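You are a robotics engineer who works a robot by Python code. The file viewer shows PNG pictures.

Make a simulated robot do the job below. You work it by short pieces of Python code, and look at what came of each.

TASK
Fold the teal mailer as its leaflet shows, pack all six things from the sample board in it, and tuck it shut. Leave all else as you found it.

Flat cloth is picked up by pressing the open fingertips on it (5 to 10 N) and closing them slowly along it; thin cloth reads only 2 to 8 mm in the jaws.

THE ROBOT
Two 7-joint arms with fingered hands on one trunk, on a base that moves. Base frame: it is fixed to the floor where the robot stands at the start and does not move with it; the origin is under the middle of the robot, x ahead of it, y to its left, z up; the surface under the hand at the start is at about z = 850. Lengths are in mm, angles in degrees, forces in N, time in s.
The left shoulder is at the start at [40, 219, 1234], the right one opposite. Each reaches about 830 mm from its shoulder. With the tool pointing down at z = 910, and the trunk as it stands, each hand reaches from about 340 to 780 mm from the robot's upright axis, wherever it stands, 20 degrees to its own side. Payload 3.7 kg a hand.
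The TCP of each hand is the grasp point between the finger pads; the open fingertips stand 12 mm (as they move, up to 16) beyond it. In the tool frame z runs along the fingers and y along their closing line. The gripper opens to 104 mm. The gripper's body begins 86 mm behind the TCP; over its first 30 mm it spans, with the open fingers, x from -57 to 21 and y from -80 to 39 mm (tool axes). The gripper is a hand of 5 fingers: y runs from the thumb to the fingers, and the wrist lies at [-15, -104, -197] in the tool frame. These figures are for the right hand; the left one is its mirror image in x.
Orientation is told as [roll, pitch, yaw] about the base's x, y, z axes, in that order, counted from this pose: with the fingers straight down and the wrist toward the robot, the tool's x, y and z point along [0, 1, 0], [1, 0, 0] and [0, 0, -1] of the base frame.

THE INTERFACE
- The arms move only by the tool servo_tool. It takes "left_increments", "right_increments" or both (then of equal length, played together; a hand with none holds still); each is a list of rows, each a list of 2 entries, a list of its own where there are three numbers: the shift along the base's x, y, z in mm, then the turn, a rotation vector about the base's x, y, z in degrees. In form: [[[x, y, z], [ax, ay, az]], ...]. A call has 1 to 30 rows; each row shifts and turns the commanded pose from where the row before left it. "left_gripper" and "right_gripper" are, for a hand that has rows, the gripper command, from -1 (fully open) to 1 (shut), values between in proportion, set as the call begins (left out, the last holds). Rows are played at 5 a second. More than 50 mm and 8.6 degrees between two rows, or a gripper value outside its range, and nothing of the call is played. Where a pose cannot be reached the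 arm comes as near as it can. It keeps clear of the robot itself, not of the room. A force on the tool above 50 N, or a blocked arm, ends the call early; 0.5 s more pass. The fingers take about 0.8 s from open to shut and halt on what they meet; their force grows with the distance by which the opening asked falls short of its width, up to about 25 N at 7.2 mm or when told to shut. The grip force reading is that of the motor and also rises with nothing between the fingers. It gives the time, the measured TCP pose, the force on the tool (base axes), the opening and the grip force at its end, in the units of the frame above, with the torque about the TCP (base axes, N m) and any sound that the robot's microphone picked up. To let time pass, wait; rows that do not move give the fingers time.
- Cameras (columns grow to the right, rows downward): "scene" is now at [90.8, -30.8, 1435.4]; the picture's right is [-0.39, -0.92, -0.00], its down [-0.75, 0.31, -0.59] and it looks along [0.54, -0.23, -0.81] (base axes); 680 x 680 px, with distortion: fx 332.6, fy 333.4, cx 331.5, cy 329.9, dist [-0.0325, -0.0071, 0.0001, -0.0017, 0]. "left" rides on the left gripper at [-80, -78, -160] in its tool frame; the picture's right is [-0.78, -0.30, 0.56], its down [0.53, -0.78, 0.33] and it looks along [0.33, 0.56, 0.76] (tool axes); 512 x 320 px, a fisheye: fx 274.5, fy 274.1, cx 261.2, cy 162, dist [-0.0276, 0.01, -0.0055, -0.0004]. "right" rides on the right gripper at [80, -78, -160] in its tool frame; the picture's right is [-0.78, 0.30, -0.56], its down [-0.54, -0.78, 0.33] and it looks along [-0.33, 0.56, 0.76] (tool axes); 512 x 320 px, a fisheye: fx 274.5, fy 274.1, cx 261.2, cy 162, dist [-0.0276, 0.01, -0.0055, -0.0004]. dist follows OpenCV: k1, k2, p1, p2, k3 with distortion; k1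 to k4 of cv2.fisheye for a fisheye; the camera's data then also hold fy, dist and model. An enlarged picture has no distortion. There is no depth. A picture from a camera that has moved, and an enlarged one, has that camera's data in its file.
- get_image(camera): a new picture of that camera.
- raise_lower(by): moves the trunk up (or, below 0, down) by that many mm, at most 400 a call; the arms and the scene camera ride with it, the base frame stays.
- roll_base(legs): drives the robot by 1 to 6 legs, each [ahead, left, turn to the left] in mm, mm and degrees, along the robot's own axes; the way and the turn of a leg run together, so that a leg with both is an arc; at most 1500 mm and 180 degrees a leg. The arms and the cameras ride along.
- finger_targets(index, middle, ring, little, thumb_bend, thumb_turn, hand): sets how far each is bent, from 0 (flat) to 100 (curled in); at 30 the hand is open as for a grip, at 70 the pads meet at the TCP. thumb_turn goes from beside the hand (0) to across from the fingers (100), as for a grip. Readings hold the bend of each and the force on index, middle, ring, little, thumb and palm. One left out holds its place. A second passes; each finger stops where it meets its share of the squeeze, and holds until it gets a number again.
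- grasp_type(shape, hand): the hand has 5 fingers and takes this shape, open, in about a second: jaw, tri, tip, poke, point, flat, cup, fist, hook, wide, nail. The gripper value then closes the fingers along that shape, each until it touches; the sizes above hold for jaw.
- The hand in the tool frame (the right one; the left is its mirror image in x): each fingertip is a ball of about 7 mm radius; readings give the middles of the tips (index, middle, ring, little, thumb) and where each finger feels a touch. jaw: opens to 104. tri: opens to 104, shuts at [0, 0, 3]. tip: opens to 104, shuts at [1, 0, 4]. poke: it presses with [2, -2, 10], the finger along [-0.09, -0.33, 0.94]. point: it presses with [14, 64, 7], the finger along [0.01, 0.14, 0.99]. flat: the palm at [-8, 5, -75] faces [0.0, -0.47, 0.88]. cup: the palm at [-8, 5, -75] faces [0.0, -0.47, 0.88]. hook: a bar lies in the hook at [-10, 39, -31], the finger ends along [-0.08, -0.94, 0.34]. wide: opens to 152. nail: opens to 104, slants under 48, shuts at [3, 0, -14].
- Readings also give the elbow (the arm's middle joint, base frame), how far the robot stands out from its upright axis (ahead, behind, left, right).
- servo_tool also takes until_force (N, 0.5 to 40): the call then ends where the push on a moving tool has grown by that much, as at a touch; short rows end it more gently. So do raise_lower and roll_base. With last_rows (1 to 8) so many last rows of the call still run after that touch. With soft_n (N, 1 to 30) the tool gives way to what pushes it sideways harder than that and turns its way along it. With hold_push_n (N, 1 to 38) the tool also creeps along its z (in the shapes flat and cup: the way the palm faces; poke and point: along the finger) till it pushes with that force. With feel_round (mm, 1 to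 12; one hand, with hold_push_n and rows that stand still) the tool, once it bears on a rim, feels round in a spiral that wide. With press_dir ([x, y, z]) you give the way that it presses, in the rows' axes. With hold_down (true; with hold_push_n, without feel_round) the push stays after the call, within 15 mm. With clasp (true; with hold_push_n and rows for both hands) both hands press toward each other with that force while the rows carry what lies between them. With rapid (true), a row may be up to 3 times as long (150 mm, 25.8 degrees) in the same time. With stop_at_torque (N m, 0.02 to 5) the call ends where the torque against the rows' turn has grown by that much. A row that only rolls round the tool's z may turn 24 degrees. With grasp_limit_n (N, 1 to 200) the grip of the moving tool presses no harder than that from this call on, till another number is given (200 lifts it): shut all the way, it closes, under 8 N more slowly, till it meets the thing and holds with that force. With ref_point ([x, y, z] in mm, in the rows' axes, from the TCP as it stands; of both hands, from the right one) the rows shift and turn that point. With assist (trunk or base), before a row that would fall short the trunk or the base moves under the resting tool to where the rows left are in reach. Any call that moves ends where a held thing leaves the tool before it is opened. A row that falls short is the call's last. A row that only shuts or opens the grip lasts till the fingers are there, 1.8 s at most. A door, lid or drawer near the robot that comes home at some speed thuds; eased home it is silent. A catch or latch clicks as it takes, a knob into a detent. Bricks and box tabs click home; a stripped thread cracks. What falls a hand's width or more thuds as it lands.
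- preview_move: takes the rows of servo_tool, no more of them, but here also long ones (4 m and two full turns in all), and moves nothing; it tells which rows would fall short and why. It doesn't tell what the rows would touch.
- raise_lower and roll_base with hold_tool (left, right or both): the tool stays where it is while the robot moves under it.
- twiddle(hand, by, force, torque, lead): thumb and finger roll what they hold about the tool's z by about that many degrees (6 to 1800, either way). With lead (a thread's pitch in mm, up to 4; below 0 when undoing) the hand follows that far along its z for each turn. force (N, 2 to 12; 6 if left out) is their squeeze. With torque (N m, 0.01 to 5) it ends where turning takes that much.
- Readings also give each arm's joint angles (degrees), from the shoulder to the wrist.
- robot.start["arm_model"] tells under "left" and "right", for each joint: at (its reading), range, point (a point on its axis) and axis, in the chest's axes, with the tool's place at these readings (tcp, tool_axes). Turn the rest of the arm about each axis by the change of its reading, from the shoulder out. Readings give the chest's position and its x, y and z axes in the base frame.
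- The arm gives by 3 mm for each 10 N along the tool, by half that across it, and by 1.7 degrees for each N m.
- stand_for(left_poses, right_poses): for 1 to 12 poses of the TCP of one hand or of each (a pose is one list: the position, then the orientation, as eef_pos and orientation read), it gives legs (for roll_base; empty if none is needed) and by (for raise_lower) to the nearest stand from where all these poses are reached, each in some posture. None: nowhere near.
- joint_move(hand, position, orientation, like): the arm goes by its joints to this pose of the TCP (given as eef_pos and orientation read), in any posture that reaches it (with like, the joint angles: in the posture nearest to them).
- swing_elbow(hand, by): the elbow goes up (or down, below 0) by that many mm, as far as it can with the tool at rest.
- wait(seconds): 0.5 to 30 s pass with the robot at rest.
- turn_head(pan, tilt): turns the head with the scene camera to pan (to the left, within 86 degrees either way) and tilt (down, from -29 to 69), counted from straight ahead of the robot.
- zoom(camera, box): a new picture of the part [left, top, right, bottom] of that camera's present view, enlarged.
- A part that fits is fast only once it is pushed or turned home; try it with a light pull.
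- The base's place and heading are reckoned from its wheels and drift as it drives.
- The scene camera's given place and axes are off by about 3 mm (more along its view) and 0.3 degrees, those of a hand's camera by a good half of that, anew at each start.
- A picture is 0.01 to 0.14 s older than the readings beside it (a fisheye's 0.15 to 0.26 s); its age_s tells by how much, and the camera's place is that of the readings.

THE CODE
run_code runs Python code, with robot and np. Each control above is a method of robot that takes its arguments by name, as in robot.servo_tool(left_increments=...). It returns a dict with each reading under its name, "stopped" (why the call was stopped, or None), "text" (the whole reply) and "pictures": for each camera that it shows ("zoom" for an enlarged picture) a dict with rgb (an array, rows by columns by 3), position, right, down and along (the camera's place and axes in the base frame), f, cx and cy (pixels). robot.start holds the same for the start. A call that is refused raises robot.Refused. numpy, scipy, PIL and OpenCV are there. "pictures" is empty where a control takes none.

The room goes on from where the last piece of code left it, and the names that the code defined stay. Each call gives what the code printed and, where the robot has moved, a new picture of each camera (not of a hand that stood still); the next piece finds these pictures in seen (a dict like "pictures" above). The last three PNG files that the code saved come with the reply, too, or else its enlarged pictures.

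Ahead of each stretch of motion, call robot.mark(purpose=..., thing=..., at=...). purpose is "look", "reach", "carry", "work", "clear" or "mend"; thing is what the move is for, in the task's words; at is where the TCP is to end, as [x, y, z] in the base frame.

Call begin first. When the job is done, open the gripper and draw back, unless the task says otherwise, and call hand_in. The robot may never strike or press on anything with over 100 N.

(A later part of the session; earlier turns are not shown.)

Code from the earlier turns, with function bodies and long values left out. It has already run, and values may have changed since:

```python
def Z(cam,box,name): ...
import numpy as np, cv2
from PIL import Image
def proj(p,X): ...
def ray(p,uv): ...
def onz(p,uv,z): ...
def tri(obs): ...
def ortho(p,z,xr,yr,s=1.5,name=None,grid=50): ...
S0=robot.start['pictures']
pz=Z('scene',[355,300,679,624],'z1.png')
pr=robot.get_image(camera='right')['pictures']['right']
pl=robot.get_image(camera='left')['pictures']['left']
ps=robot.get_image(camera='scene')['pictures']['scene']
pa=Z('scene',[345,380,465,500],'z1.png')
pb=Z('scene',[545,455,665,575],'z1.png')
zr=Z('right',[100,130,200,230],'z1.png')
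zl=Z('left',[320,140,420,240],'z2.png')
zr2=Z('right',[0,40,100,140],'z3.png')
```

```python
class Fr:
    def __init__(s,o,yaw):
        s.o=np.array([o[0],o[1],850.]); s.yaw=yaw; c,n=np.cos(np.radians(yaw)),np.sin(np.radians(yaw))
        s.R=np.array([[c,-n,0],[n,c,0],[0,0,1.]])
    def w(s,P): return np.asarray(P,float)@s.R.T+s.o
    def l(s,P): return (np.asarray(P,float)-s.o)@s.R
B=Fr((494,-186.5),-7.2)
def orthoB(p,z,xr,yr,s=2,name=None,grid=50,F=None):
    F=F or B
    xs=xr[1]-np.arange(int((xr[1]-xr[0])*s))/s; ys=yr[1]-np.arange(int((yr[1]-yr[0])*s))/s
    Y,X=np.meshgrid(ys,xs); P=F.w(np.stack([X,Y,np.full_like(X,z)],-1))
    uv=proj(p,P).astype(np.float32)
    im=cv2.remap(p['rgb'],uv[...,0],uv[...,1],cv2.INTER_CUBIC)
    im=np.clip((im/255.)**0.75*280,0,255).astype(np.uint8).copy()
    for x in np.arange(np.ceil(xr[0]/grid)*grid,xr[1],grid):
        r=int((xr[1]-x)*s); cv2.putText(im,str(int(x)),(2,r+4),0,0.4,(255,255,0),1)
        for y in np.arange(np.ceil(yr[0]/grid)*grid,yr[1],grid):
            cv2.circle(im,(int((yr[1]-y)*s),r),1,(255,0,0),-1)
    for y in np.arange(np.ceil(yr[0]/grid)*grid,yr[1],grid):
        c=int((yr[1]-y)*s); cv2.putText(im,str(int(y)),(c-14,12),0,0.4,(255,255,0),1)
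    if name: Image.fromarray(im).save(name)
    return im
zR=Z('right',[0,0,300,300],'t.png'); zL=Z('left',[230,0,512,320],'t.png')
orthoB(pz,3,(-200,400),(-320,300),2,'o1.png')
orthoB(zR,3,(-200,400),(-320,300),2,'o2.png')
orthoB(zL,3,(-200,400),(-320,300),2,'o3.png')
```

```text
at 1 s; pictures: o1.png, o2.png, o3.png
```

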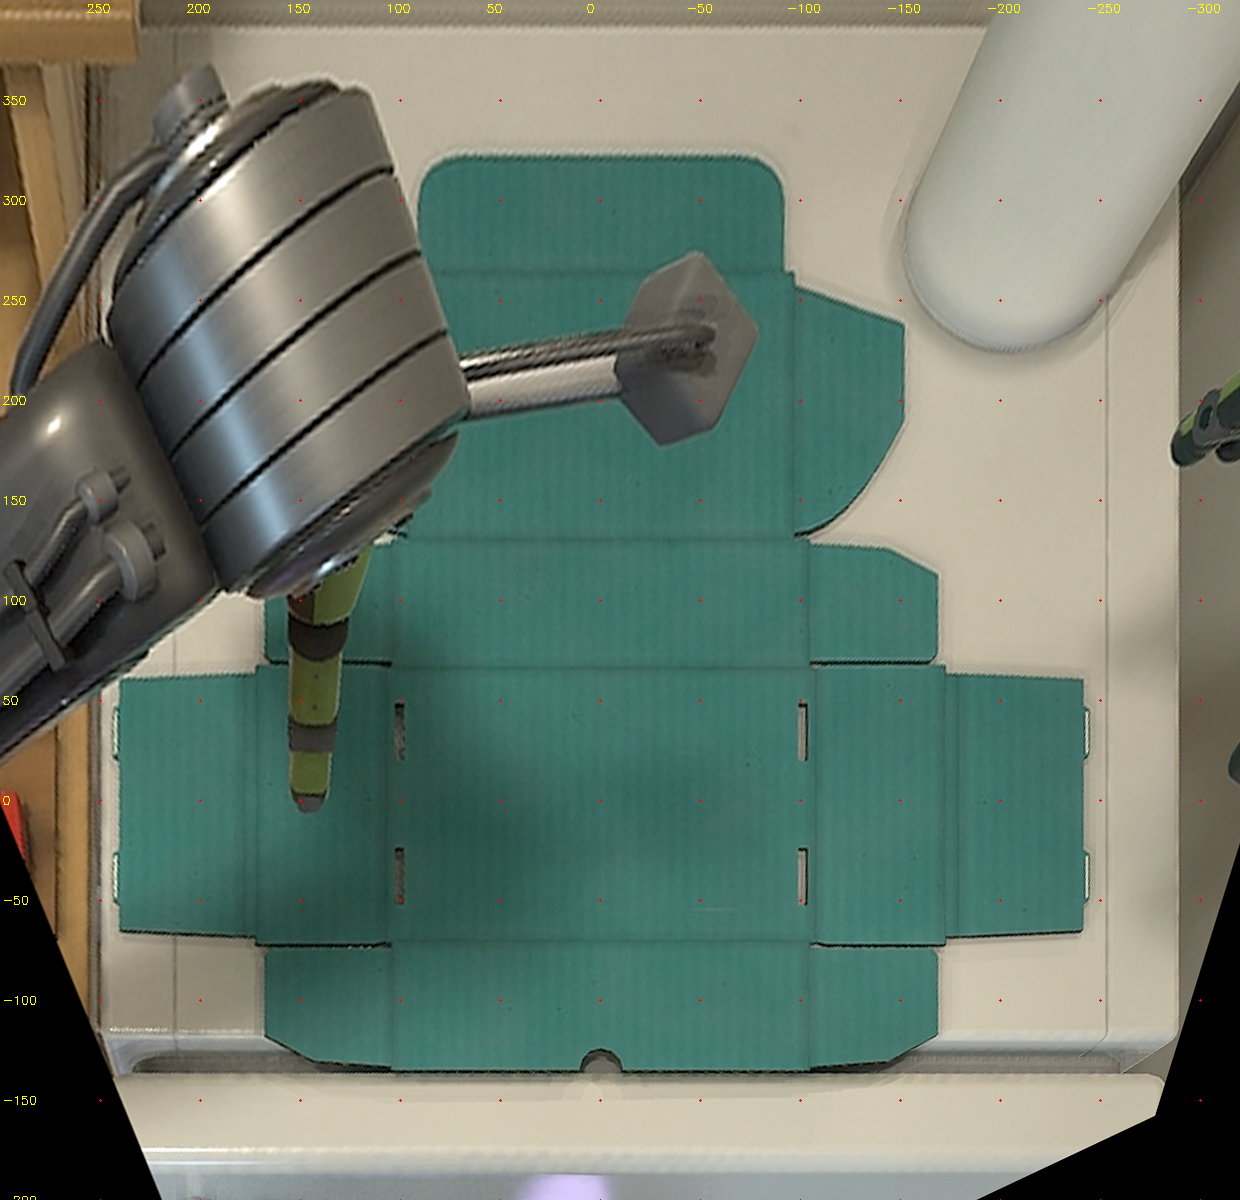

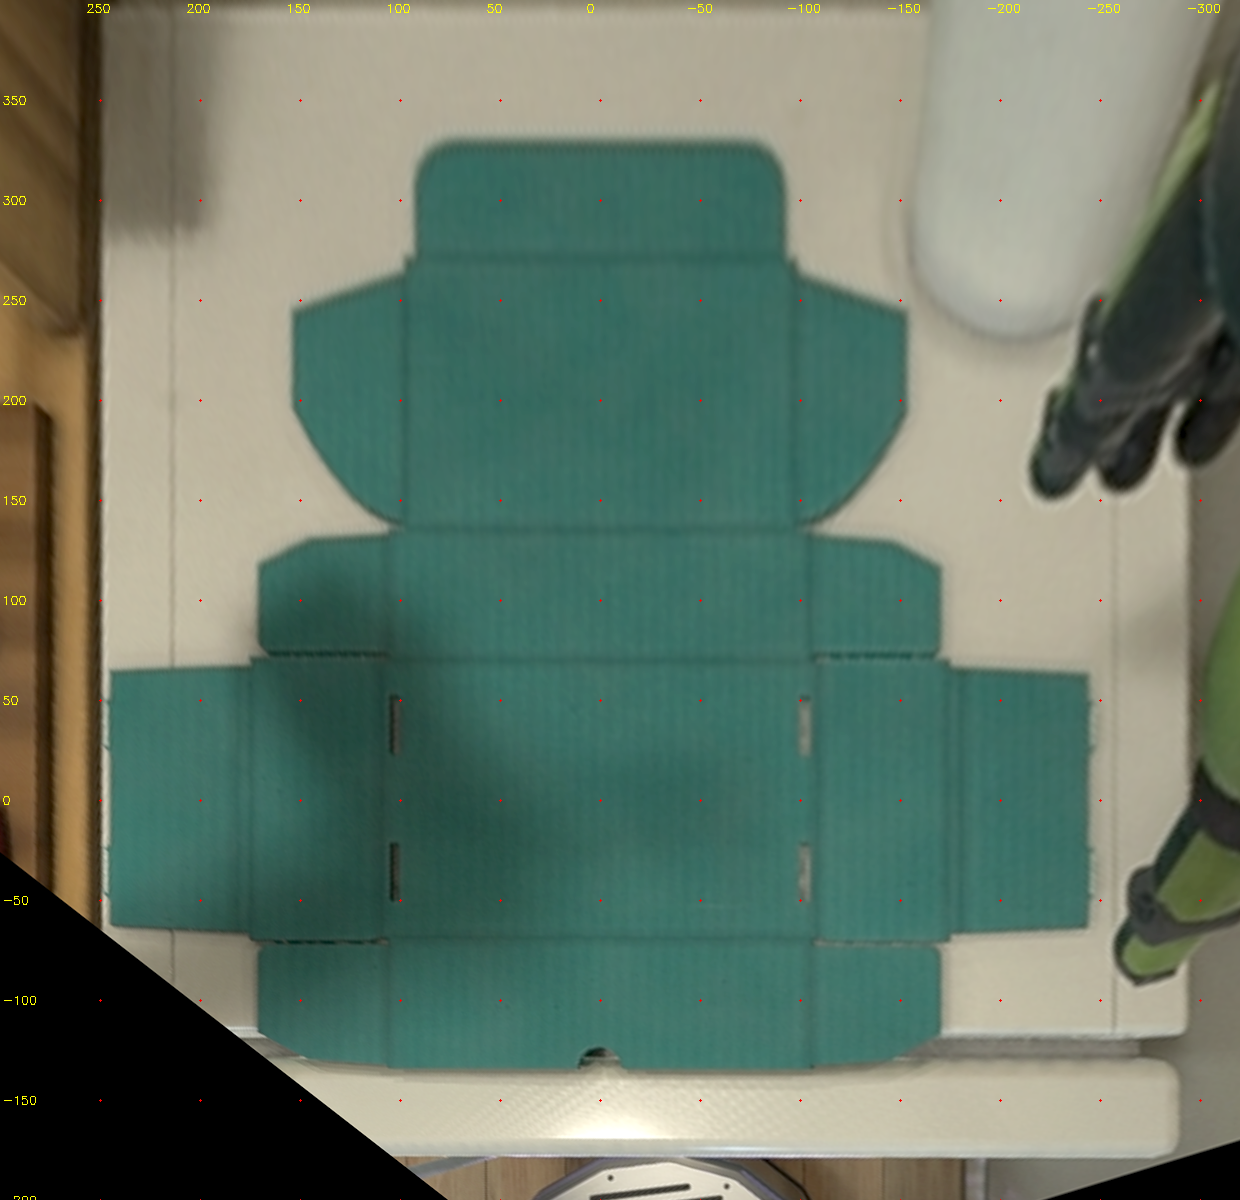

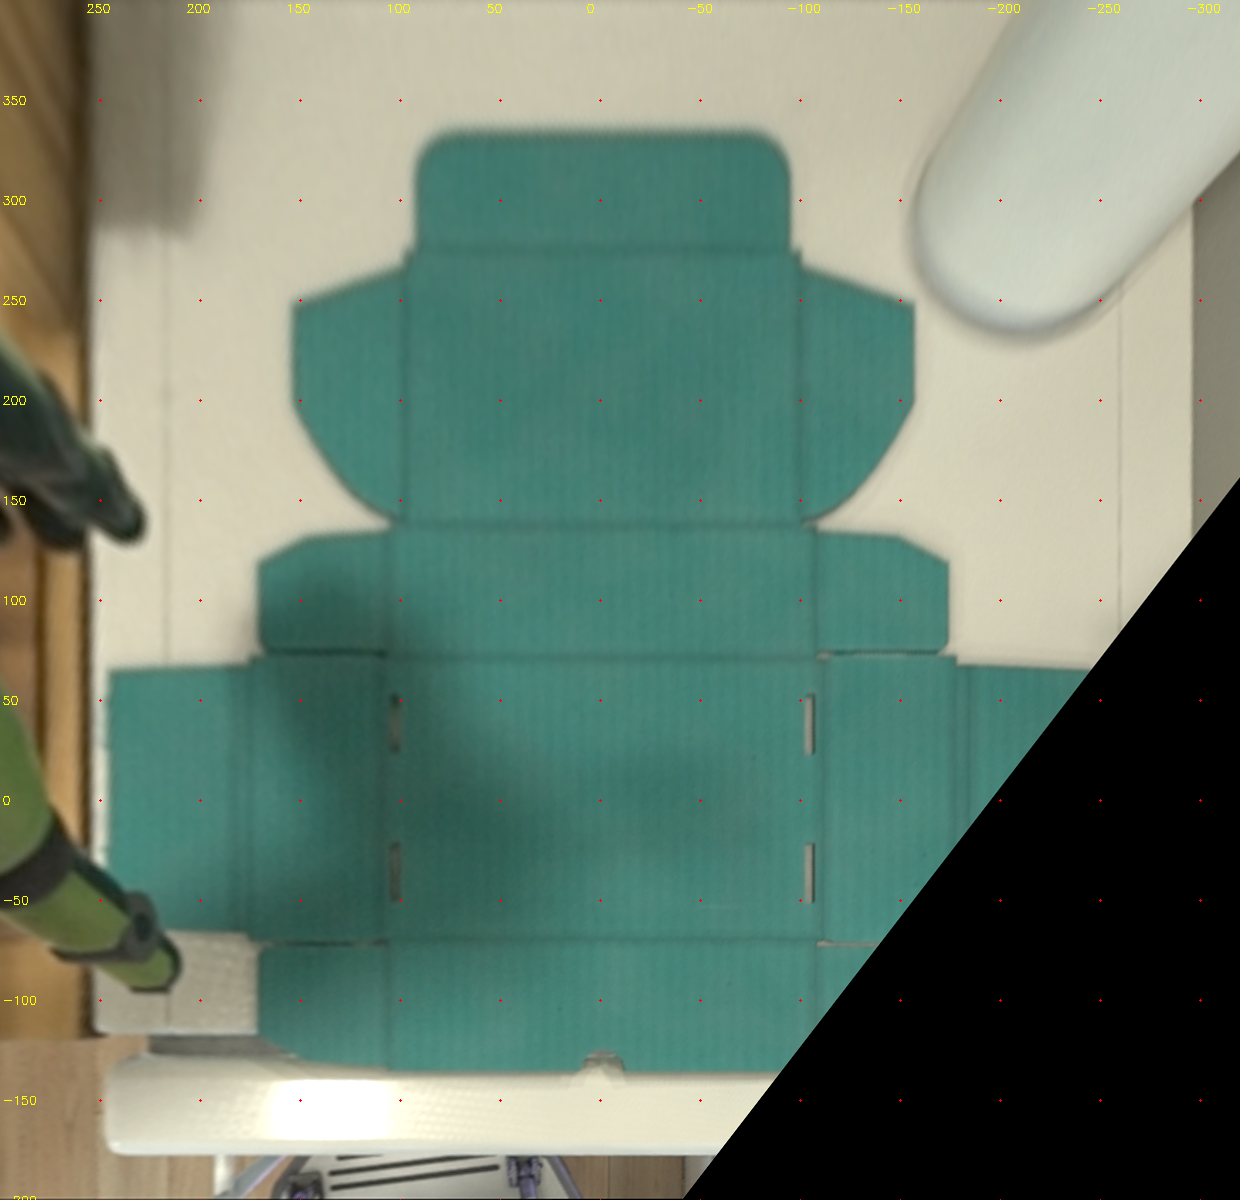

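```python
def ZP(cam,X,half,name,p=None):
    p=p or robot.get_image(camera=cam)['pictures'][cam]
    u,v=proj(p,X); H,W=p['rgb'].shape[:2]
    l=int(np.clip(u-half,0,W-2*half)); t=int(np.clip(v-half,0,H-2*half))
    return Z(cam,[l,t,l+2*half,t+2*half],name)
def cat(ps,name,gamma=0.75):
    ims=[p['rgb'] if isinstance(p,dict) else p for p in ps]; h=max(i.shape[0] for i in ims)
    ims=[np.pad(i,((0,h-i.shape[0]),(0,0),(0,0))) for i in ims]
    im=np.hstack(ims); im=np.clip((im/255.)**gamma*255,0,255).astype(np.uint8)
    Image.fromarray(im).save(name)
import os
t1=ZP('right',B.w([310,-70,3]),40,'t.png',pr); t2=ZP('left',B.w([310,-70,3]),40,'t.png',pl); t3=ZP('scene',B.w([310,-70,3]),45,'t.png',ps)
u1=ZP('right',B.w([-50,-235,3]),40,'t.png',pr); u2=ZP('left',B.w([-50,235,3]),40,'t.png',pl); u3=ZP('left',B.w([-130,140,3]),40,'t.png',pl)
w1=ZP('right',B.w([-130,-140,3]),40,'t.png',pr); w2=ZP('left',B.w([200,130,3]),50,'t.png',pl); w3=ZP('right',B.w([200,-130,3]),45,'t.png',pr)
os.remove('t.png')
cat([t1,t2,t3],'o1.png'); cat([u1,u2,u3],'o2.png'); cat([w1,w2,w3],'o3.png')
```

```text
at 1 s; pictures: o1.png, o2.png, o3.png
```

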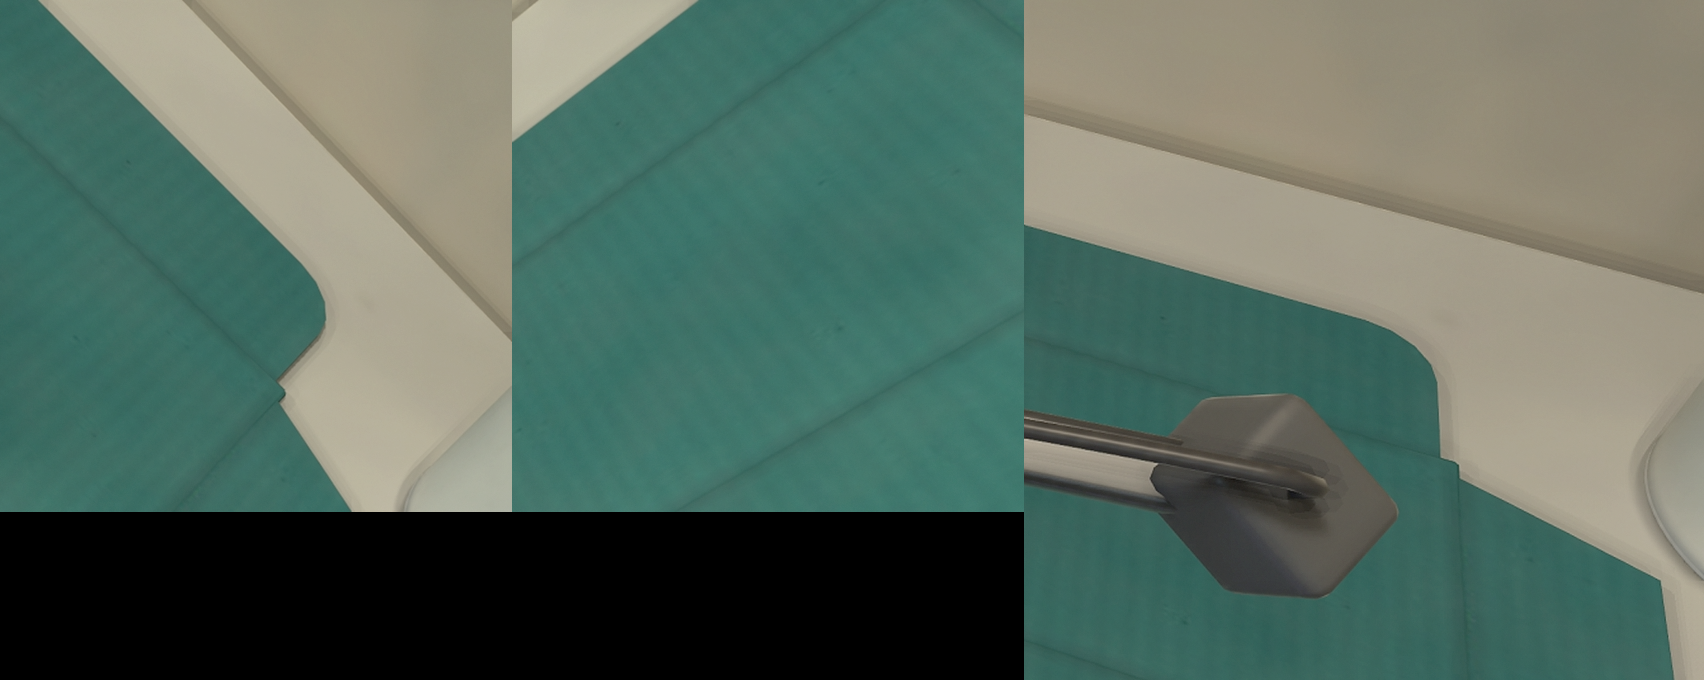

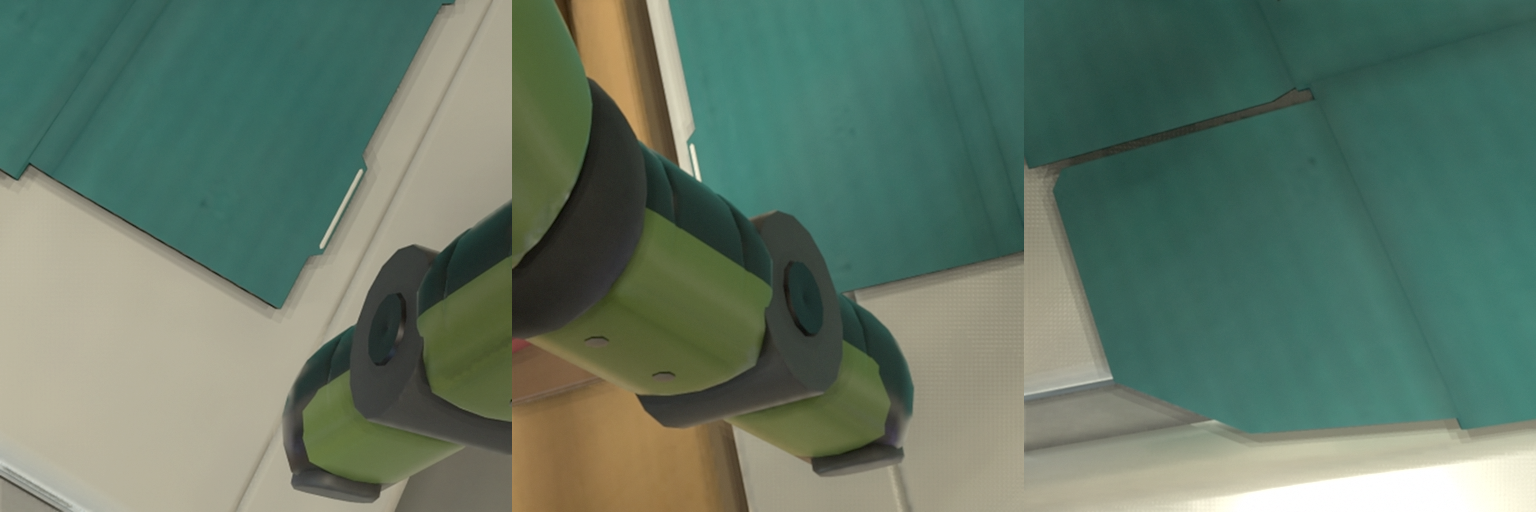

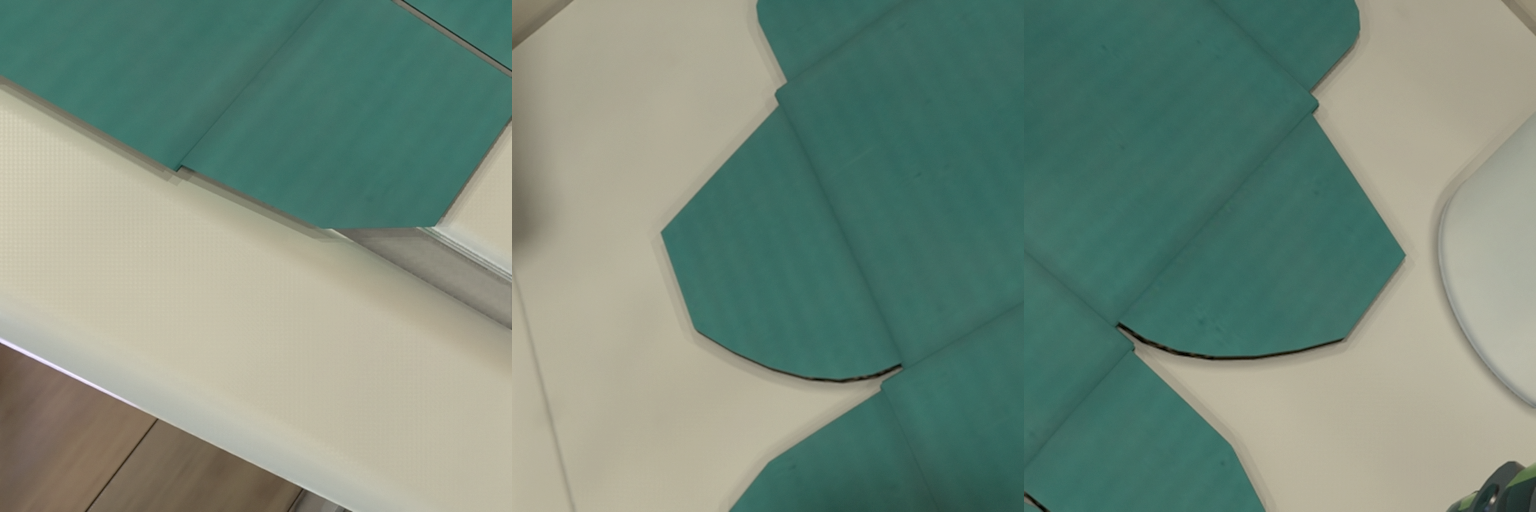

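```python
def T(n,obs):
    X,e=tri(obs); print(n,np.round(B.l(X),1),np.round(e,1)); return B.l(X)
T('R dust',[(t3,(636,580)),(w3,(381,255))])
T('R lid',[(t3,(435,463)),(t1,(286,394))])
T('R inner front',[(u1,(279,309)),(pb,(570,557))])
T('R outer front',[(u1,(18,179)),(pb,(323,475))])
T('R ear',[(w1,(437,226)),(pb,(333,620))])
T('L ear',[(u3,(88,379)),(pa,(300,608))])
T('L backear', [(zr2,(397,108)),(w2,(257,461))])
T('L dust', [(w2,(149,234)),(zR,tuple(proj(zR,B.w([244,153,3]))))])
for n,X in [('slotLB',[557.6,-92.4,852.4]),('slotLF',[455.4,-79.7,853.9]),('slotRB',[533.9,-293.4,848.4]),('RF',[431,-282,850])]: print(n,B.l(X))
```

```text
R dust [ 243.5 -154.6    0.7] [2.2 2.2]
R lid [269.4 -99.6   1. ] [2.1 2.1]
R inner front [ -62.3 -245.9   -2.3] [1. 1.]
R outer front [ -69.4 -176.1   -2.2] [0.6 0.6]
R ear [-115.6 -171.8   -1.6] [0.7 0.7]
L ear [-117.7  168.9    6.6] [1.8 1.8]
L backear [ 89.8 132.6  50.5] [5.1 5.1]
L dust [246.8 154.7   1.5] [0.8 0.8]
slotLB [ 51.30463773 101.32918705   2.4       ]
slotLF [-51.68121682 101.11998728   3.9       ]
slotRB [  52.98349925 -101.05626555   -1.6       ]
RF [ -50.53390238 -102.64294769    0.        ]
at 1 s; pictures: none, as the robot has not moved
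```

```python
s0=S0['scene']
im=s0['rgb'][380:520,360:500]; im=cv2.resize(np.clip((im/255.)**0.6*255,0,255).astype(np.uint8),None,fx=6,fy=6,interpolation=cv2.INTER_CUBIC); Image.fromarray(im).save('o1.png')
# corner line of the room: rays in plan
for p,uv in [(s0,(443,0)),(s0,(420,128)),(s0,(402,220)),(pr,(511,27)),(pr,(400,84))]:
    o,d=ray(p,uv); ol=B.l(o); dl=d@B.R
    print(np.round(ol), [np.round(ol+dl*(u-ol[0])/dl[0]) for u in (390,420,450)])
print(B.l(onz(s0,(438,478),0)), B.l(onz(s0,(425,455),0)))
T('roll top',[(s0,(382,149.5)),(ps,(661,321)),(pr,(376,32))])
T('shelf FR corner',[(s0,(200,238)),(ps,(428,320))])
print(B.l(robot.start['right_elbow']),B.l(robot.start['left_elbow']))
zz=Z('right',[250,0,512,262],'z2.png')
zz2=Z('left',[0,0,300,300],'z3.png')
```

```text
[-420.  104.  585.] [array([ 390., -355.,  462.]), array([ 420., -372.,  458.]), array([ 450., -389.,  453.])]
[-420.  104.  585.] [array([ 390., -356.,  214.]), array([ 420., -373.,  201.]), array([ 450., -390.,  187.])]
[-420.  104.  585.] [array([ 390., -355.,  -62.]), array([ 420., -372.,  -86.]), array([ 450., -389., -110.])]
[-130. -114.  338.] [array([ 390., -367.,  453.]), array([ 420., -382.,  459.]), array([ 450., -396.,  466.])]
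[-130. -114.  338.] [array([ 390., -352.,  172.]), array([ 420., -366.,  163.]), array([ 450., -380.,  153.])]
[-246.18647658 -394.13309778 -850.        ] [-147.02947209 -381.39596583 -850.        ]
roll top [ 277.8 -206.7  230.3] [1.4 2.4 2.4]
shelf FR corner [164.1 210.9 168. ] [4.6 4.6]
[-336.21906668 -295.46928639  173.        ] [-233.32514754  409.98949441  224.7       ]
at 1 s; pictures: o1.png, z2.png, z3.png
```

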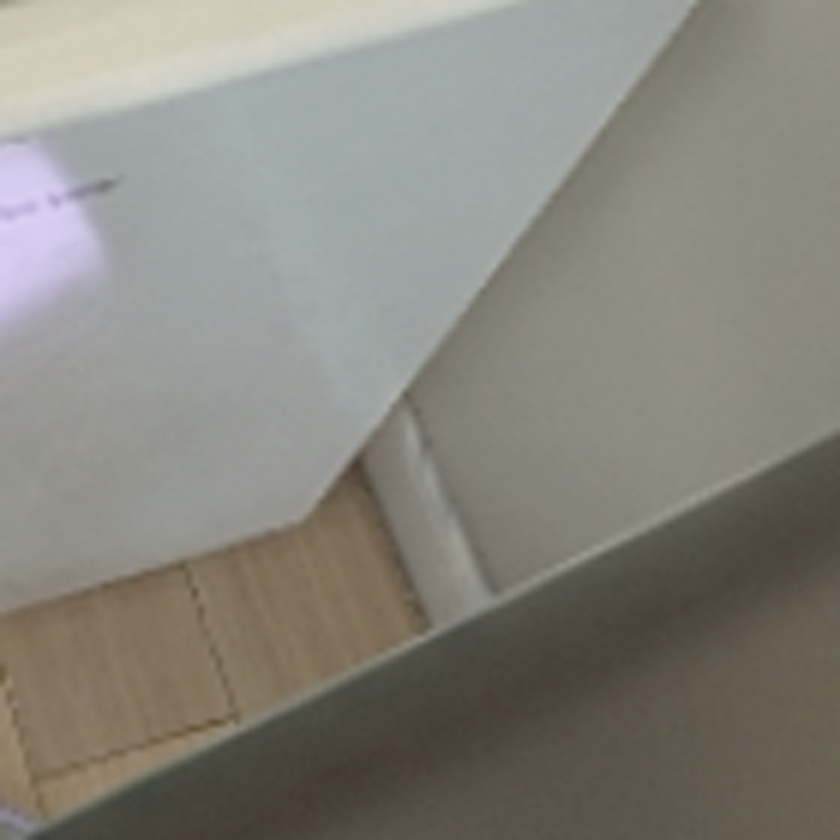

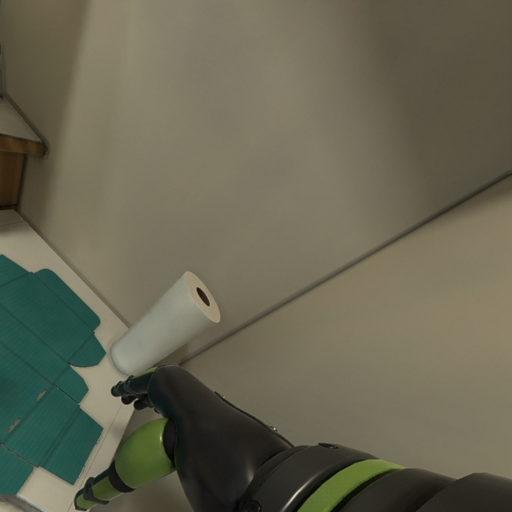

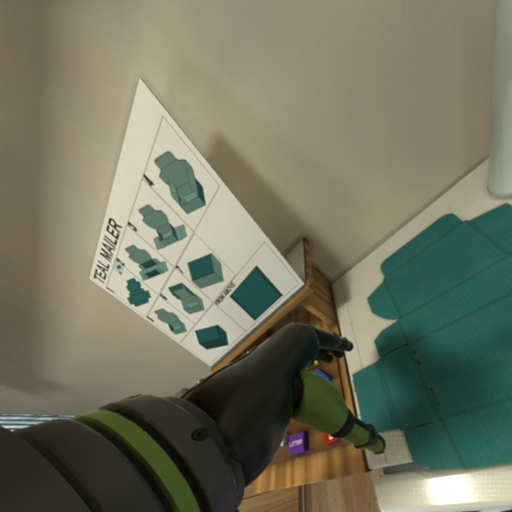

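```python
from scipy.spatial.transform import Rotation as Rot, Slerp
R0=np.array([[0,1,0],[1,0,0],[0,0,-1.]]).T
def Rof(o): return Rot.from_euler('xyz',o,degrees=True).as_matrix()@R0
def eul(R): return Rot.from_matrix(R@R0.T).as_euler('xyz',degrees=True)
ST={}
def upd(r):
    global ST
    for k,v in r.items():
        if k not in('pictures','text'): ST[k]=v
    return r
upd(robot.start)
def pose(h): return np.array(ST[h+'_eef_pos'],float),Rof(ST[h+'_orientation'])
def tips(h):
    p,R=pose(h); return np.array(ST[h+'_fingertips'])@R.T+p
def rep(r=None,hands=('left','right')):
    if r is not None:
        upd(r); print('t',r['time'],'stopped:',r['stopped'],{k:v for k,v in r.items() if 'sound' in k or 'heard' in k})
        extra=[l for l in r['text'].split('\n') if not l.startswith(('left_','right_','time','trunk tr','robot x','stands','chest','head'))]
        if extra: print('  >>',extra)
    for h in hands:
        p,R=pose(h)
        print(h,'tcp',np.round(B.l(p),1),'rpy',np.round(eul(B.R.T@R),1),'F',np.round(np.array(ST[h+'_force'])@B.R,1),'w',ST[h+'_grip_width'],'ff',ST[h+'_finger forces'],'elbow',np.round(B.l(ST[h+'_elbow'])),'q',np.round(ST[h+'_joint angles']))
robot.mark(purpose="reach", thing="teal mailer", at=[500,-230,870])
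upd(robot.turn_head(pan=-20,tilt=52))
r=robot.grasp_type(shape='nail',hand='right'); upd(r)
r=robot.grasp_type(shape='nail',hand='left'); print(r['text']); upd(r)
```

```text
time: 4.7
left_eef_pos: [487.3, -29.0, 990.9]
left_orientation: [0.1, 0.1, 0.1]
left_force: [-0.5, -0.4, -0.6]
left_moment: [0.01, 0.01, -0.01]
left_grip_width: 103.0
left_grip_force: 0.0
left_shape: nail
left_bend: [31.0, 92.0, 93.0, 93.0, 30.0, 97.0]
left_finger forces: [0.0, 0.0, 0.0, 0.0, 0.0, 0.0]
left_fingertips: [[-1.4, 57.8, 2.7], [8.3, -3.1, -45.1], [25.7, -7.1, -52.3], [36.8, -9.1, -56.6], [0.6, -59.2, 1.9]]
left_joint angles: [57.6, 8.5, -62.1, 102.5, 22.7, -104.0, 65.8]
left_elbow: [311.1, 248.0, 1074.8]
right_eef_pos: [428.5, -363.3, 1027.3]
right_orientation: [0.2, 0.1, 0.0]
right_force: [-0.2, 0.0, 0.5]
right_moment: [-0.02, 0.0, -0.02]
right_grip_width: 103.7
right_grip_force: 0.0
right_shape: nail
right_bend: [30.0, 93.0, 95.0, 96.0, 30.0, 97.0]
right_finger forces: [0.0, 0.1, 0.0, 0.1, 0.0, 0.0]
right_fingertips: [[0.6, 58.2, 2.2], [-9.4, -3.0, -47.2], [-24.7, -6.8, -55.0], [-35.6, -7.8, -61.5], [0.4, -59.4, 2.4]]
right_joint angles: [16.1, 43.8, 11.6, 124.0, 46.0, -101.3, 15.7]
right_elbow: [123.4, -437.5, 1023.0]
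trunk travel left (down, up): [-471.0, 0.0]
robot x, y, heading: [-0.9, -0.6, 0.0]
stands out: [554.0, 288.0, 311.0, 518.0]
chest position: [2.4, -2.2, 1233.6]
chest axes: [[1.0, 0.0, -0.0022], [0.0, 1.0, 0.0017], [0.0022, -0.0017, 1.0]]
head pan, tilt: [-20.0, 51.9]
at 5 s; pictures: scene
```

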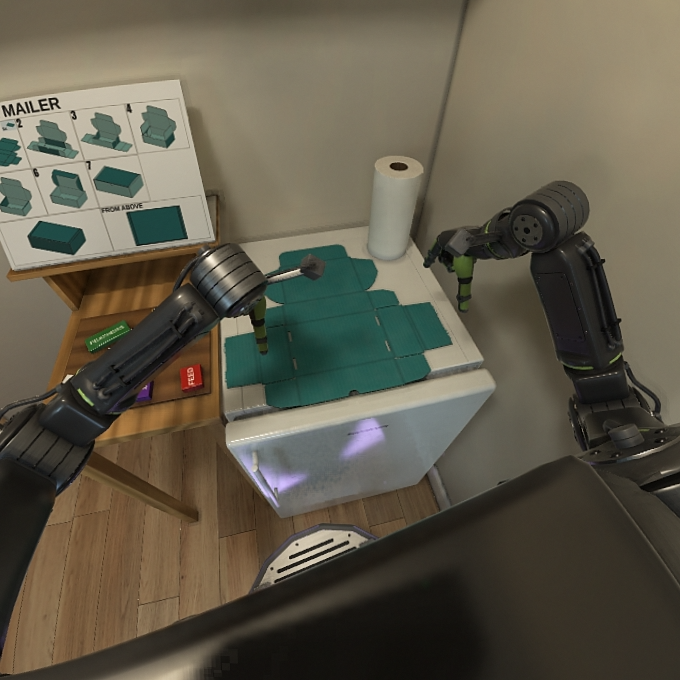

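```python
a=Z('scene',[410,205,530,325],'t.png'); b=Z('right',[200,90,430,320],'t.png'); c=Z('left',[100,90,330,320],'t.png')
cat([a,b,c],'o1.png',0.55); os.remove('t.png')
```

```text
at 5 s; pictures: o1.png
```

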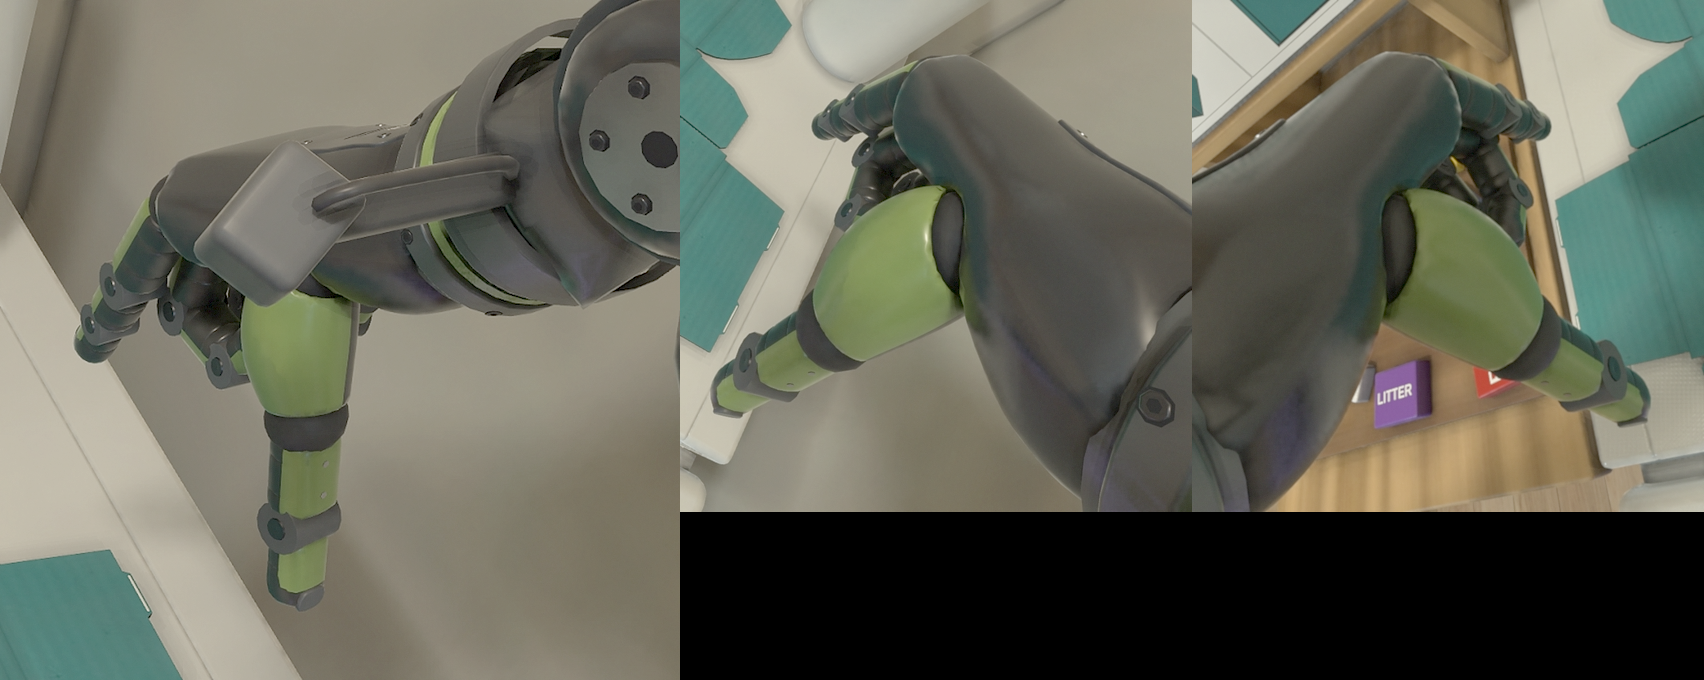

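```python
def tl(h,X):
    p,R=pose(h); return (np.asarray(X)-p)@R
for n,ua,ub in [('thIP',(277,528),(68,358)),('thMCP',(306,428),(150,335)),('DIP',(91,323),(153,123)),('PIP',(110,285),(180,108)),('nail',(310,598),(47,411)),('thbase',(300,295),(268,240))]:
    X,e=tri([(a,ua),(b,ub)]); print(n,np.round(tl('right',X)),np.round(e,1))
def RL(yaw=0,pitch=0,roll=0):
    "orientation in the room's (fridge) axes: pitch>0 leans the fingers forward, roll about the hand's forward axis"
    return B.R@(Rot.from_euler('z',yaw,degrees=True)*Rot.from_euler('y',-pitch,degrees=True)*Rot.from_euler('x',roll,degrees=True)).as_matrix()@R0
def at(pt_local,R,off=(0,0,0),F=None):
    "pose that puts the tool point off at pt_local"
    return ((F or B).w(pt_local)-R@np.array(off,float),R)
from scipy.interpolate import CubicSpline, PchipInterpolator
def path(h,wps,n=None,step=28,astep=6.5,smooth=True,ease=True,start=None):
    p0,Ra=start or pose(h); P=[p0]+[w[0] for w in wps]; Rs=Rot.from_matrix([Ra]+[w[1] for w in wps])
    d=[max(np.linalg.norm(P[i+1]-P[i])/step,np.degrees((Rs[i+1]*Rs[i].inv()).magnitude())/astep,1e-3) for i in range(len(wps))]
    s=np.r_[0,np.cumsum(d)]
    if n is None: n=int(np.ceil(s[-1]*(1.25 if ease else 1)))+(1 if ease else 0)
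    t=np.arange(1,n+1)/n
    if ease: t=t-0.8*np.sin(2*np.pi*t)/(2*np.pi)*0.4
    t=np.clip(t*s[-1],0,s[-1])
    P=np.array(P)
    Q=PchipInterpolator(s,P)(t) if (smooth and len(wps)>1) else np.stack([np.interp(t,s,P[:,k]) for k in range(3)],1)
    Rq=Slerp(s,Rs)(t).as_matrix()
    return [(Q[i],Rq[i]) for i in range(n)]
def rows(h,traj,start=None):
    p,R=start or pose(h); out=[]
    for q,Rq in traj:
        out.append([[float(x) for x in q-p],[float(x) for x in Rot.from_matrix(Rq@R.T).as_rotvec(degrees=True)]]); p,R=q,Rq
    return out
def G(w): return float(np.clip(1-2*w/104,-1,1))
def mk(left=None,right=None,n=None,**k):
    W={'left':left,'right':right}; W={h:w for h,w in W.items() if w}
    if n is None: n=max(len(path(h,w,**k)) for h,w in W.items())
    return {h+'_increments':rows(h,path(h,w,n=n,**k)) for h,w in W.items()}
def pv(m):
    r=robot.preview_move(**m); print(len(list(m.values())[0]),'rows:',r['text']); return r
def go(m,hands=None,**k):
    r=robot.servo_tool(**m,**k); rep(r,hands or [x[:-11] for x in m]); return r
def mark(purpose,thing,pose_): robot.mark(purpose=purpose,thing=thing,at=[float(round(x,1)) for x in (pose_[0] if isinstance(pose_,tuple) else pose_)])
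Rr=RL(47); Rl=RL(-25,25)
wr=[at([15,-48,35],Rr)]
wl=[at([-125,60,60],Rl)]
m=mk(wl,wr); pv(m)
```

```text
thIP [  4. -52.  -9.] [0.5 0.5]
thMCP [ -3. -41. -39.] [1.6 1.6]
DIP [-10.  74.  15.] [0.7 0.7]
PIP [-9. 70. -8.] [2.6 2.6]
nail [ -4. -67.  10.] [0.6 0.6]
thbase [-14. -10. -65.] [4.7 4.7]
11 rows: every row is in reach
left fingertips at the last pose, as now bent (base frame): [[421.0, -139.0, 934.0], [363.0, -90.0, 951.0], [366.0, -72.0, 956.0], [369.0, -61.0, 959.0], [332.0, -81.0, 885.0]]
right fingertips at the last pose, as now bent (base frame): [[546.0, -197.0, 885.0], [505.0, -244.0, 934.0], [511.0, -258.0, 942.0], [518.0, -268.0, 949.0], [456.0, -273.0, 885.0]]
at 5 s; pictures: scene
```

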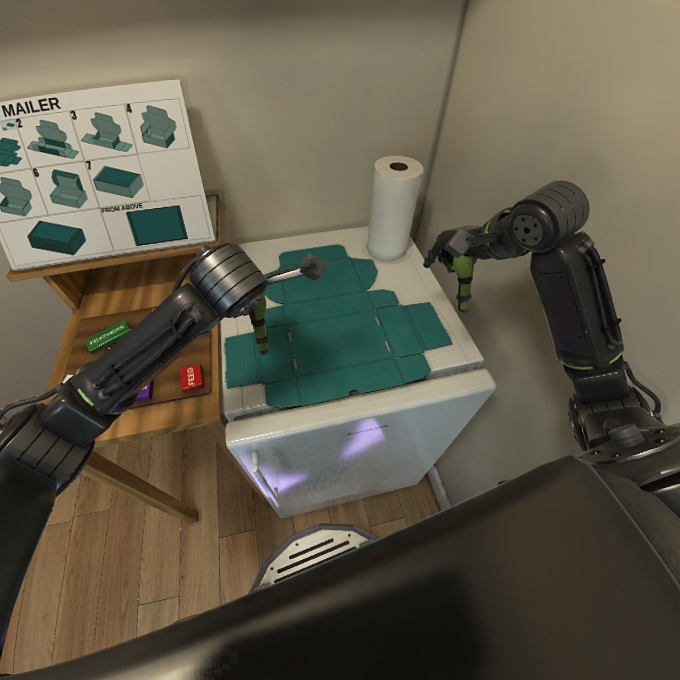

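```python
robot.mark(purpose="reach", thing="teal mailer", at=[float(x) for x in B.w([15,-48,12])])
m1={k:v[:4] for k,v in m.items()}
r=go(m1,left_gripper=G(40),right_gripper=G(76))
print(r['text'])
```

```text
t 6.8 stopped: None {}
  >> ["left joints allow a turn about the tool's z of: [230.0, -30.0]", "right joints allow a turn about the tool's z of: [50.0, -190.0]"]
left tcp [-59.  128.5 118.8] rpy [-1.7 -8.  -3. ] F [ 0.2 -0.3 -0.2] w 40.2 ff [0.1, 0.0, 0.1, 0.1, 0.0, 0.1] elbow [-249.  432.  208.] q [ 55.  13. -72. 112.  16. -95.  69.]
right tcp [ -25.8 -138.9  134.1] rpy [ 0.   0.  20.2] F [ 0.5 -0.2  0.7] w 76.0 ff [0.1, 0.1, 0.0, 0.1, 0.0, 0.0] elbow [-335. -283.  161.] q [ 16.  40.   4. 119.  46. -92.   6.]
time: 6.8
left_eef_pos: [451.6, -51.6, 968.8]
left_orientation: [-1.7, -8.0, -10.2]
left_force: [0.2, -0.3, -0.2]
left_moment: [0.03, 0.0, 0.01]
left_grip_width: 40.2
left_grip_force: 0.0
left_shape: nail
left_bend: [65.0, 93.0, 95.0, 96.0, 42.0, 100.0]
left_finger forces: [0.1, 0.0, 0.1, 0.1, 0.0, 0.1]
left_fingertips: [[-1.8, 26.9, -14.4], [9.1, -4.8, -46.7], [24.5, -7.5, -55.0], [35.7, -7.4, -61.8], [-0.7, -28.0, -14.6]]
left_joint angles: [54.8, 12.9, -71.6, 112.5, 16.4, -94.8, 69.0]
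left_elbow: [300.8, 273.6, 1057.9]
right_eef_pos: [451.0, -321.1, 984.1]
right_orientation: [0.0, 0.0, 13.0]
right_force: [0.5, -0.3, 0.7]
right_moment: [0.02, 0.0, 0.01]
right_grip_width: 76.0
right_grip_force: 0.0
right_shape: nail
right_bend: [40.0, 93.0, 95.0, 96.0, 41.0, 100.0]
right_finger forces: [0.1, 0.1, 0.0, 0.1, 0.0, 0.0]
right_fingertips: [[-0.1, 45.1, 3.5], [-9.8, -2.7, -46.4], [-25.0, -6.9, -54.5], [-35.6, -7.8, -61.5], [-0.2, -45.6, 3.4]]
right_joint angles: [15.8, 40.3, 3.7, 119.2, 46.4, -92.3, 5.7]
right_elbow: [126.5, -425.5, 1010.8]
left joints allow a turn about the tool's z of: [230.0, -30.0]
right joints allow a turn about the tool's z of: [50.0, -190.0]
trunk travel left (down, up): [-471.0, 0.0]
robot x, y, heading: [-0.9, -0.6, 0.0]
stands out: [511.0, 288.0, 335.0, 501.0]
chest position: [2.2, -1.8, 1233.7]
chest axes: [[1.0, 0.0, -0.0021], [0.0, 1.0, 0.0014], [0.0021, -0.0014, 1.0]]
head pan, tilt: [-20.0, 51.9]
at 7 s; pictures: scene, right, left
```

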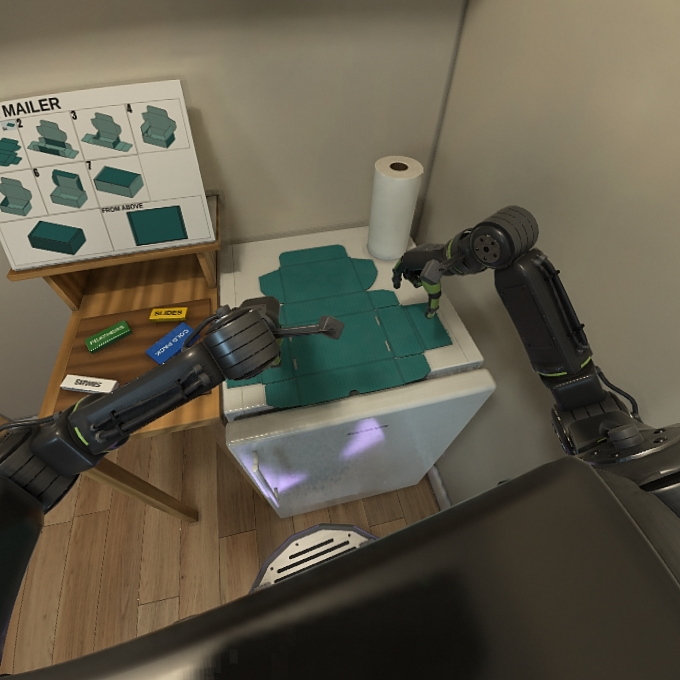

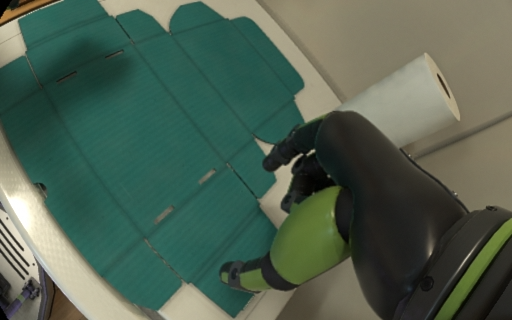

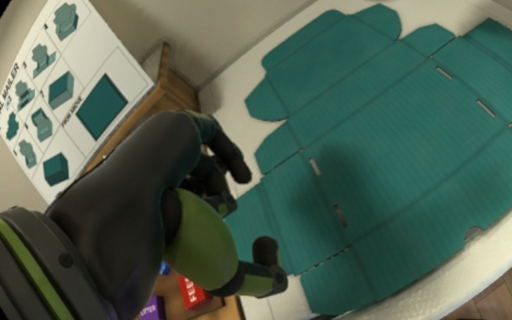

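```python
a=Z('left',[205,215,305,315],'t.png'); b=Z('left',[180,100,280,200],'t.png'); 
cat([a,b],'o1.png',0.5); os.remove('t.png')
p,R=pose('left')
def onplane(pic,uv,h,x=0):
    p,R=pose(h); o,d=ray(pic,uv); o=(o-p)@R; d=d@R; return o+d*(x-o[0])/d[0]
for t in tips('left')[[0,4]]: print(proj(a,t),proj(b,t))
brd1=Z('scene',[45,280,225,460],'z2.png')
print(r['pictures'].keys())
```

```text
[ 217.69138202 -171.24167498] [337.09161065 381.61790861]
[312.64466083 141.78660624] [447.75331173 746.43145185]
dict_keys([])
at 7 s; pictures: o1.png, z2.png
```

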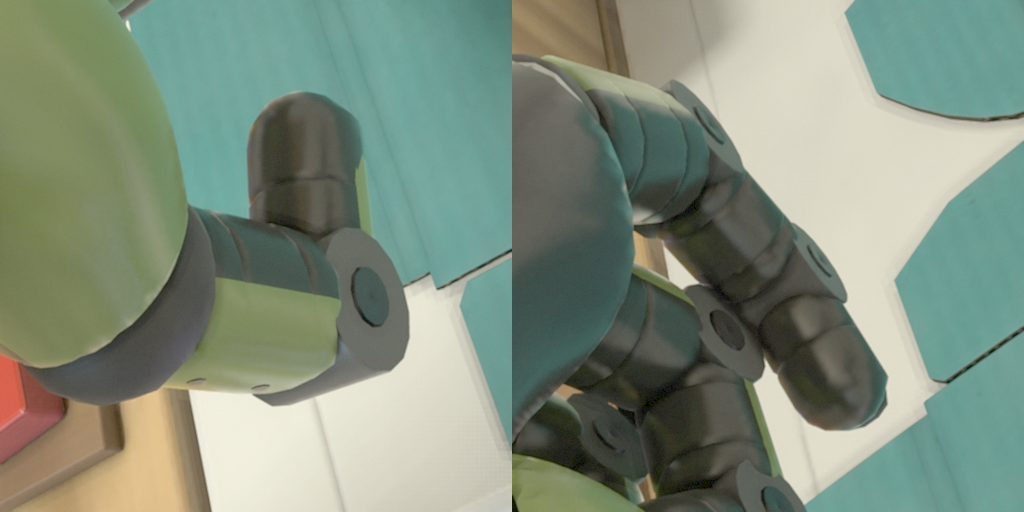

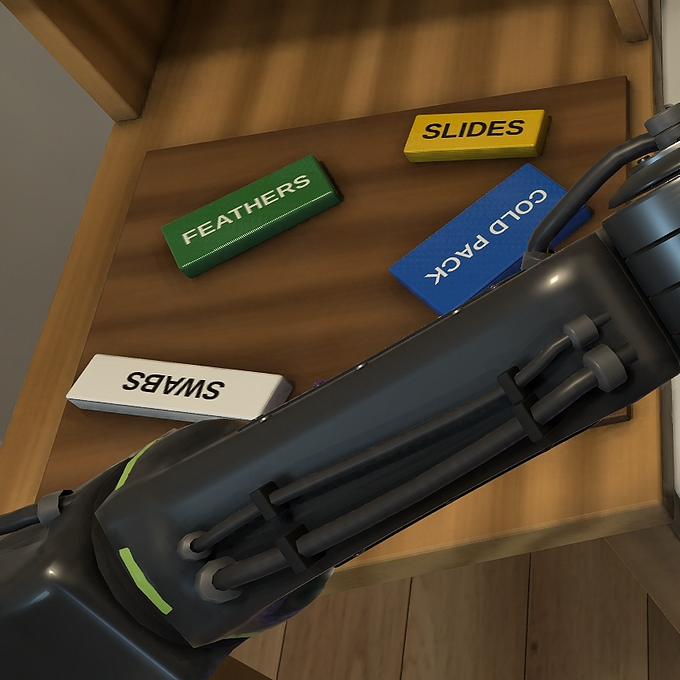

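```python
for x in (-8,-10):
    print(x,'thIP',np.round(onplane(a,(371,296),'left',x),1),'DIP',np.round(onplane(b,(821-512,261),'left',x-2),1),'PIP',np.round(onplane(b,(711-512,126),'left',x-2),1))
print('MCP',np.round(onplane(a,(120,310),'left',-1),1))
print('nail tip idx',np.round(onplane(b,(878-512,412),'left',-4),1))
# open pose (earlier picture of the left hand)
```

```text
-8 thIP [ -8.  -51.9 -25.8] DIP [-10.   38.4 -26.2] PIP [-10.   54.3 -44.2]
-10 thIP [-10.  -52.6 -29.5] DIP [-12.   35.1 -30. ] PIP [-12.   50.6 -47.4]
MCP [ -1.  -50.2 -63.3]
nail tip idx [ -4.   20.6 -13.1]
at 7 s; pictures: none, as the robot has not moved
```

```python
TH_L=np.array([-0.7,-28,-14.6])
Rl=RL(-15,8)
m=mk([at([-156,78,30],Rl,TH_L)],[at([15,-48,26],Rr)])
r=go(m)
r=robot.servo_tool(right_increments=[[[0,0,-3],[0,0,0]]]*8,until_force=3); rep(r,['right'])
print(B.l(tips('right')))
```

```text
t 8.8 stopped: None {}
  >> ["left joints allow a turn about the tool's z of: [240.0, -50.0]", "right joints allow a turn about the tool's z of: [140.0, -160.0]"]
left tcp [-128.7   69.9   16.7] rpy [  0.1  -7.9 -14.7] F [ 0.4 -0.   0.4] w 40.2 ff [0.0, 0.1, 0.1, 0.0, 0.1, 0.1] elbow [-282.  408.  163.] q [ 45.  10. -86. 110.   4. -85.  70.]
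right tcp [ 15.1 -47.1  25.2] rpy [ 0.   0.1 47. ] F [ 0.6  0.1 -0.6] w 76.0 ff [0.0, 0.0, 0.1, 0.0, 0.0, 0.0] elbow [-308. -235.  138.] q [ 22.  31. -14.  98.  50. -76. -22.]
t 10.4 stopped: stopped in row 6 (right hand): the force on the tool changed by as much as was asked; the commanded pose now lies on the row's line, as far along as the tool got {}
  >> ["right joints allow a turn about the tool's z of: [140.0, -160.0]", "stopped in row 6 (right hand): the force on the tool changed by as much as was asked; the commanded pose now lies on the row's line, as far along as the tool got"]
right tcp [ 15.5 -46.9  14.4] rpy [ 0.1  0.  46.9] F [-0.4  0.8  0.3] w 75.9 ff [0.9, 0.0, 0.0, 0.0, 0.0, 0.0] elbow [-312. -236.  138.] q [ 21.  31. -14.  97.  50. -74. -23.]
[[ 46.38795449 -14.06073201  10.8998308 ]
 [ 20.87362262 -55.64974195  60.78282511]
 [ 29.11264489 -69.1118286   68.85628378]
 [ 36.24632745 -77.02001338  75.83777264]
 [-15.51183322 -80.35489703  10.99965611]]
at 10 s; pictures: scene, right, left
```

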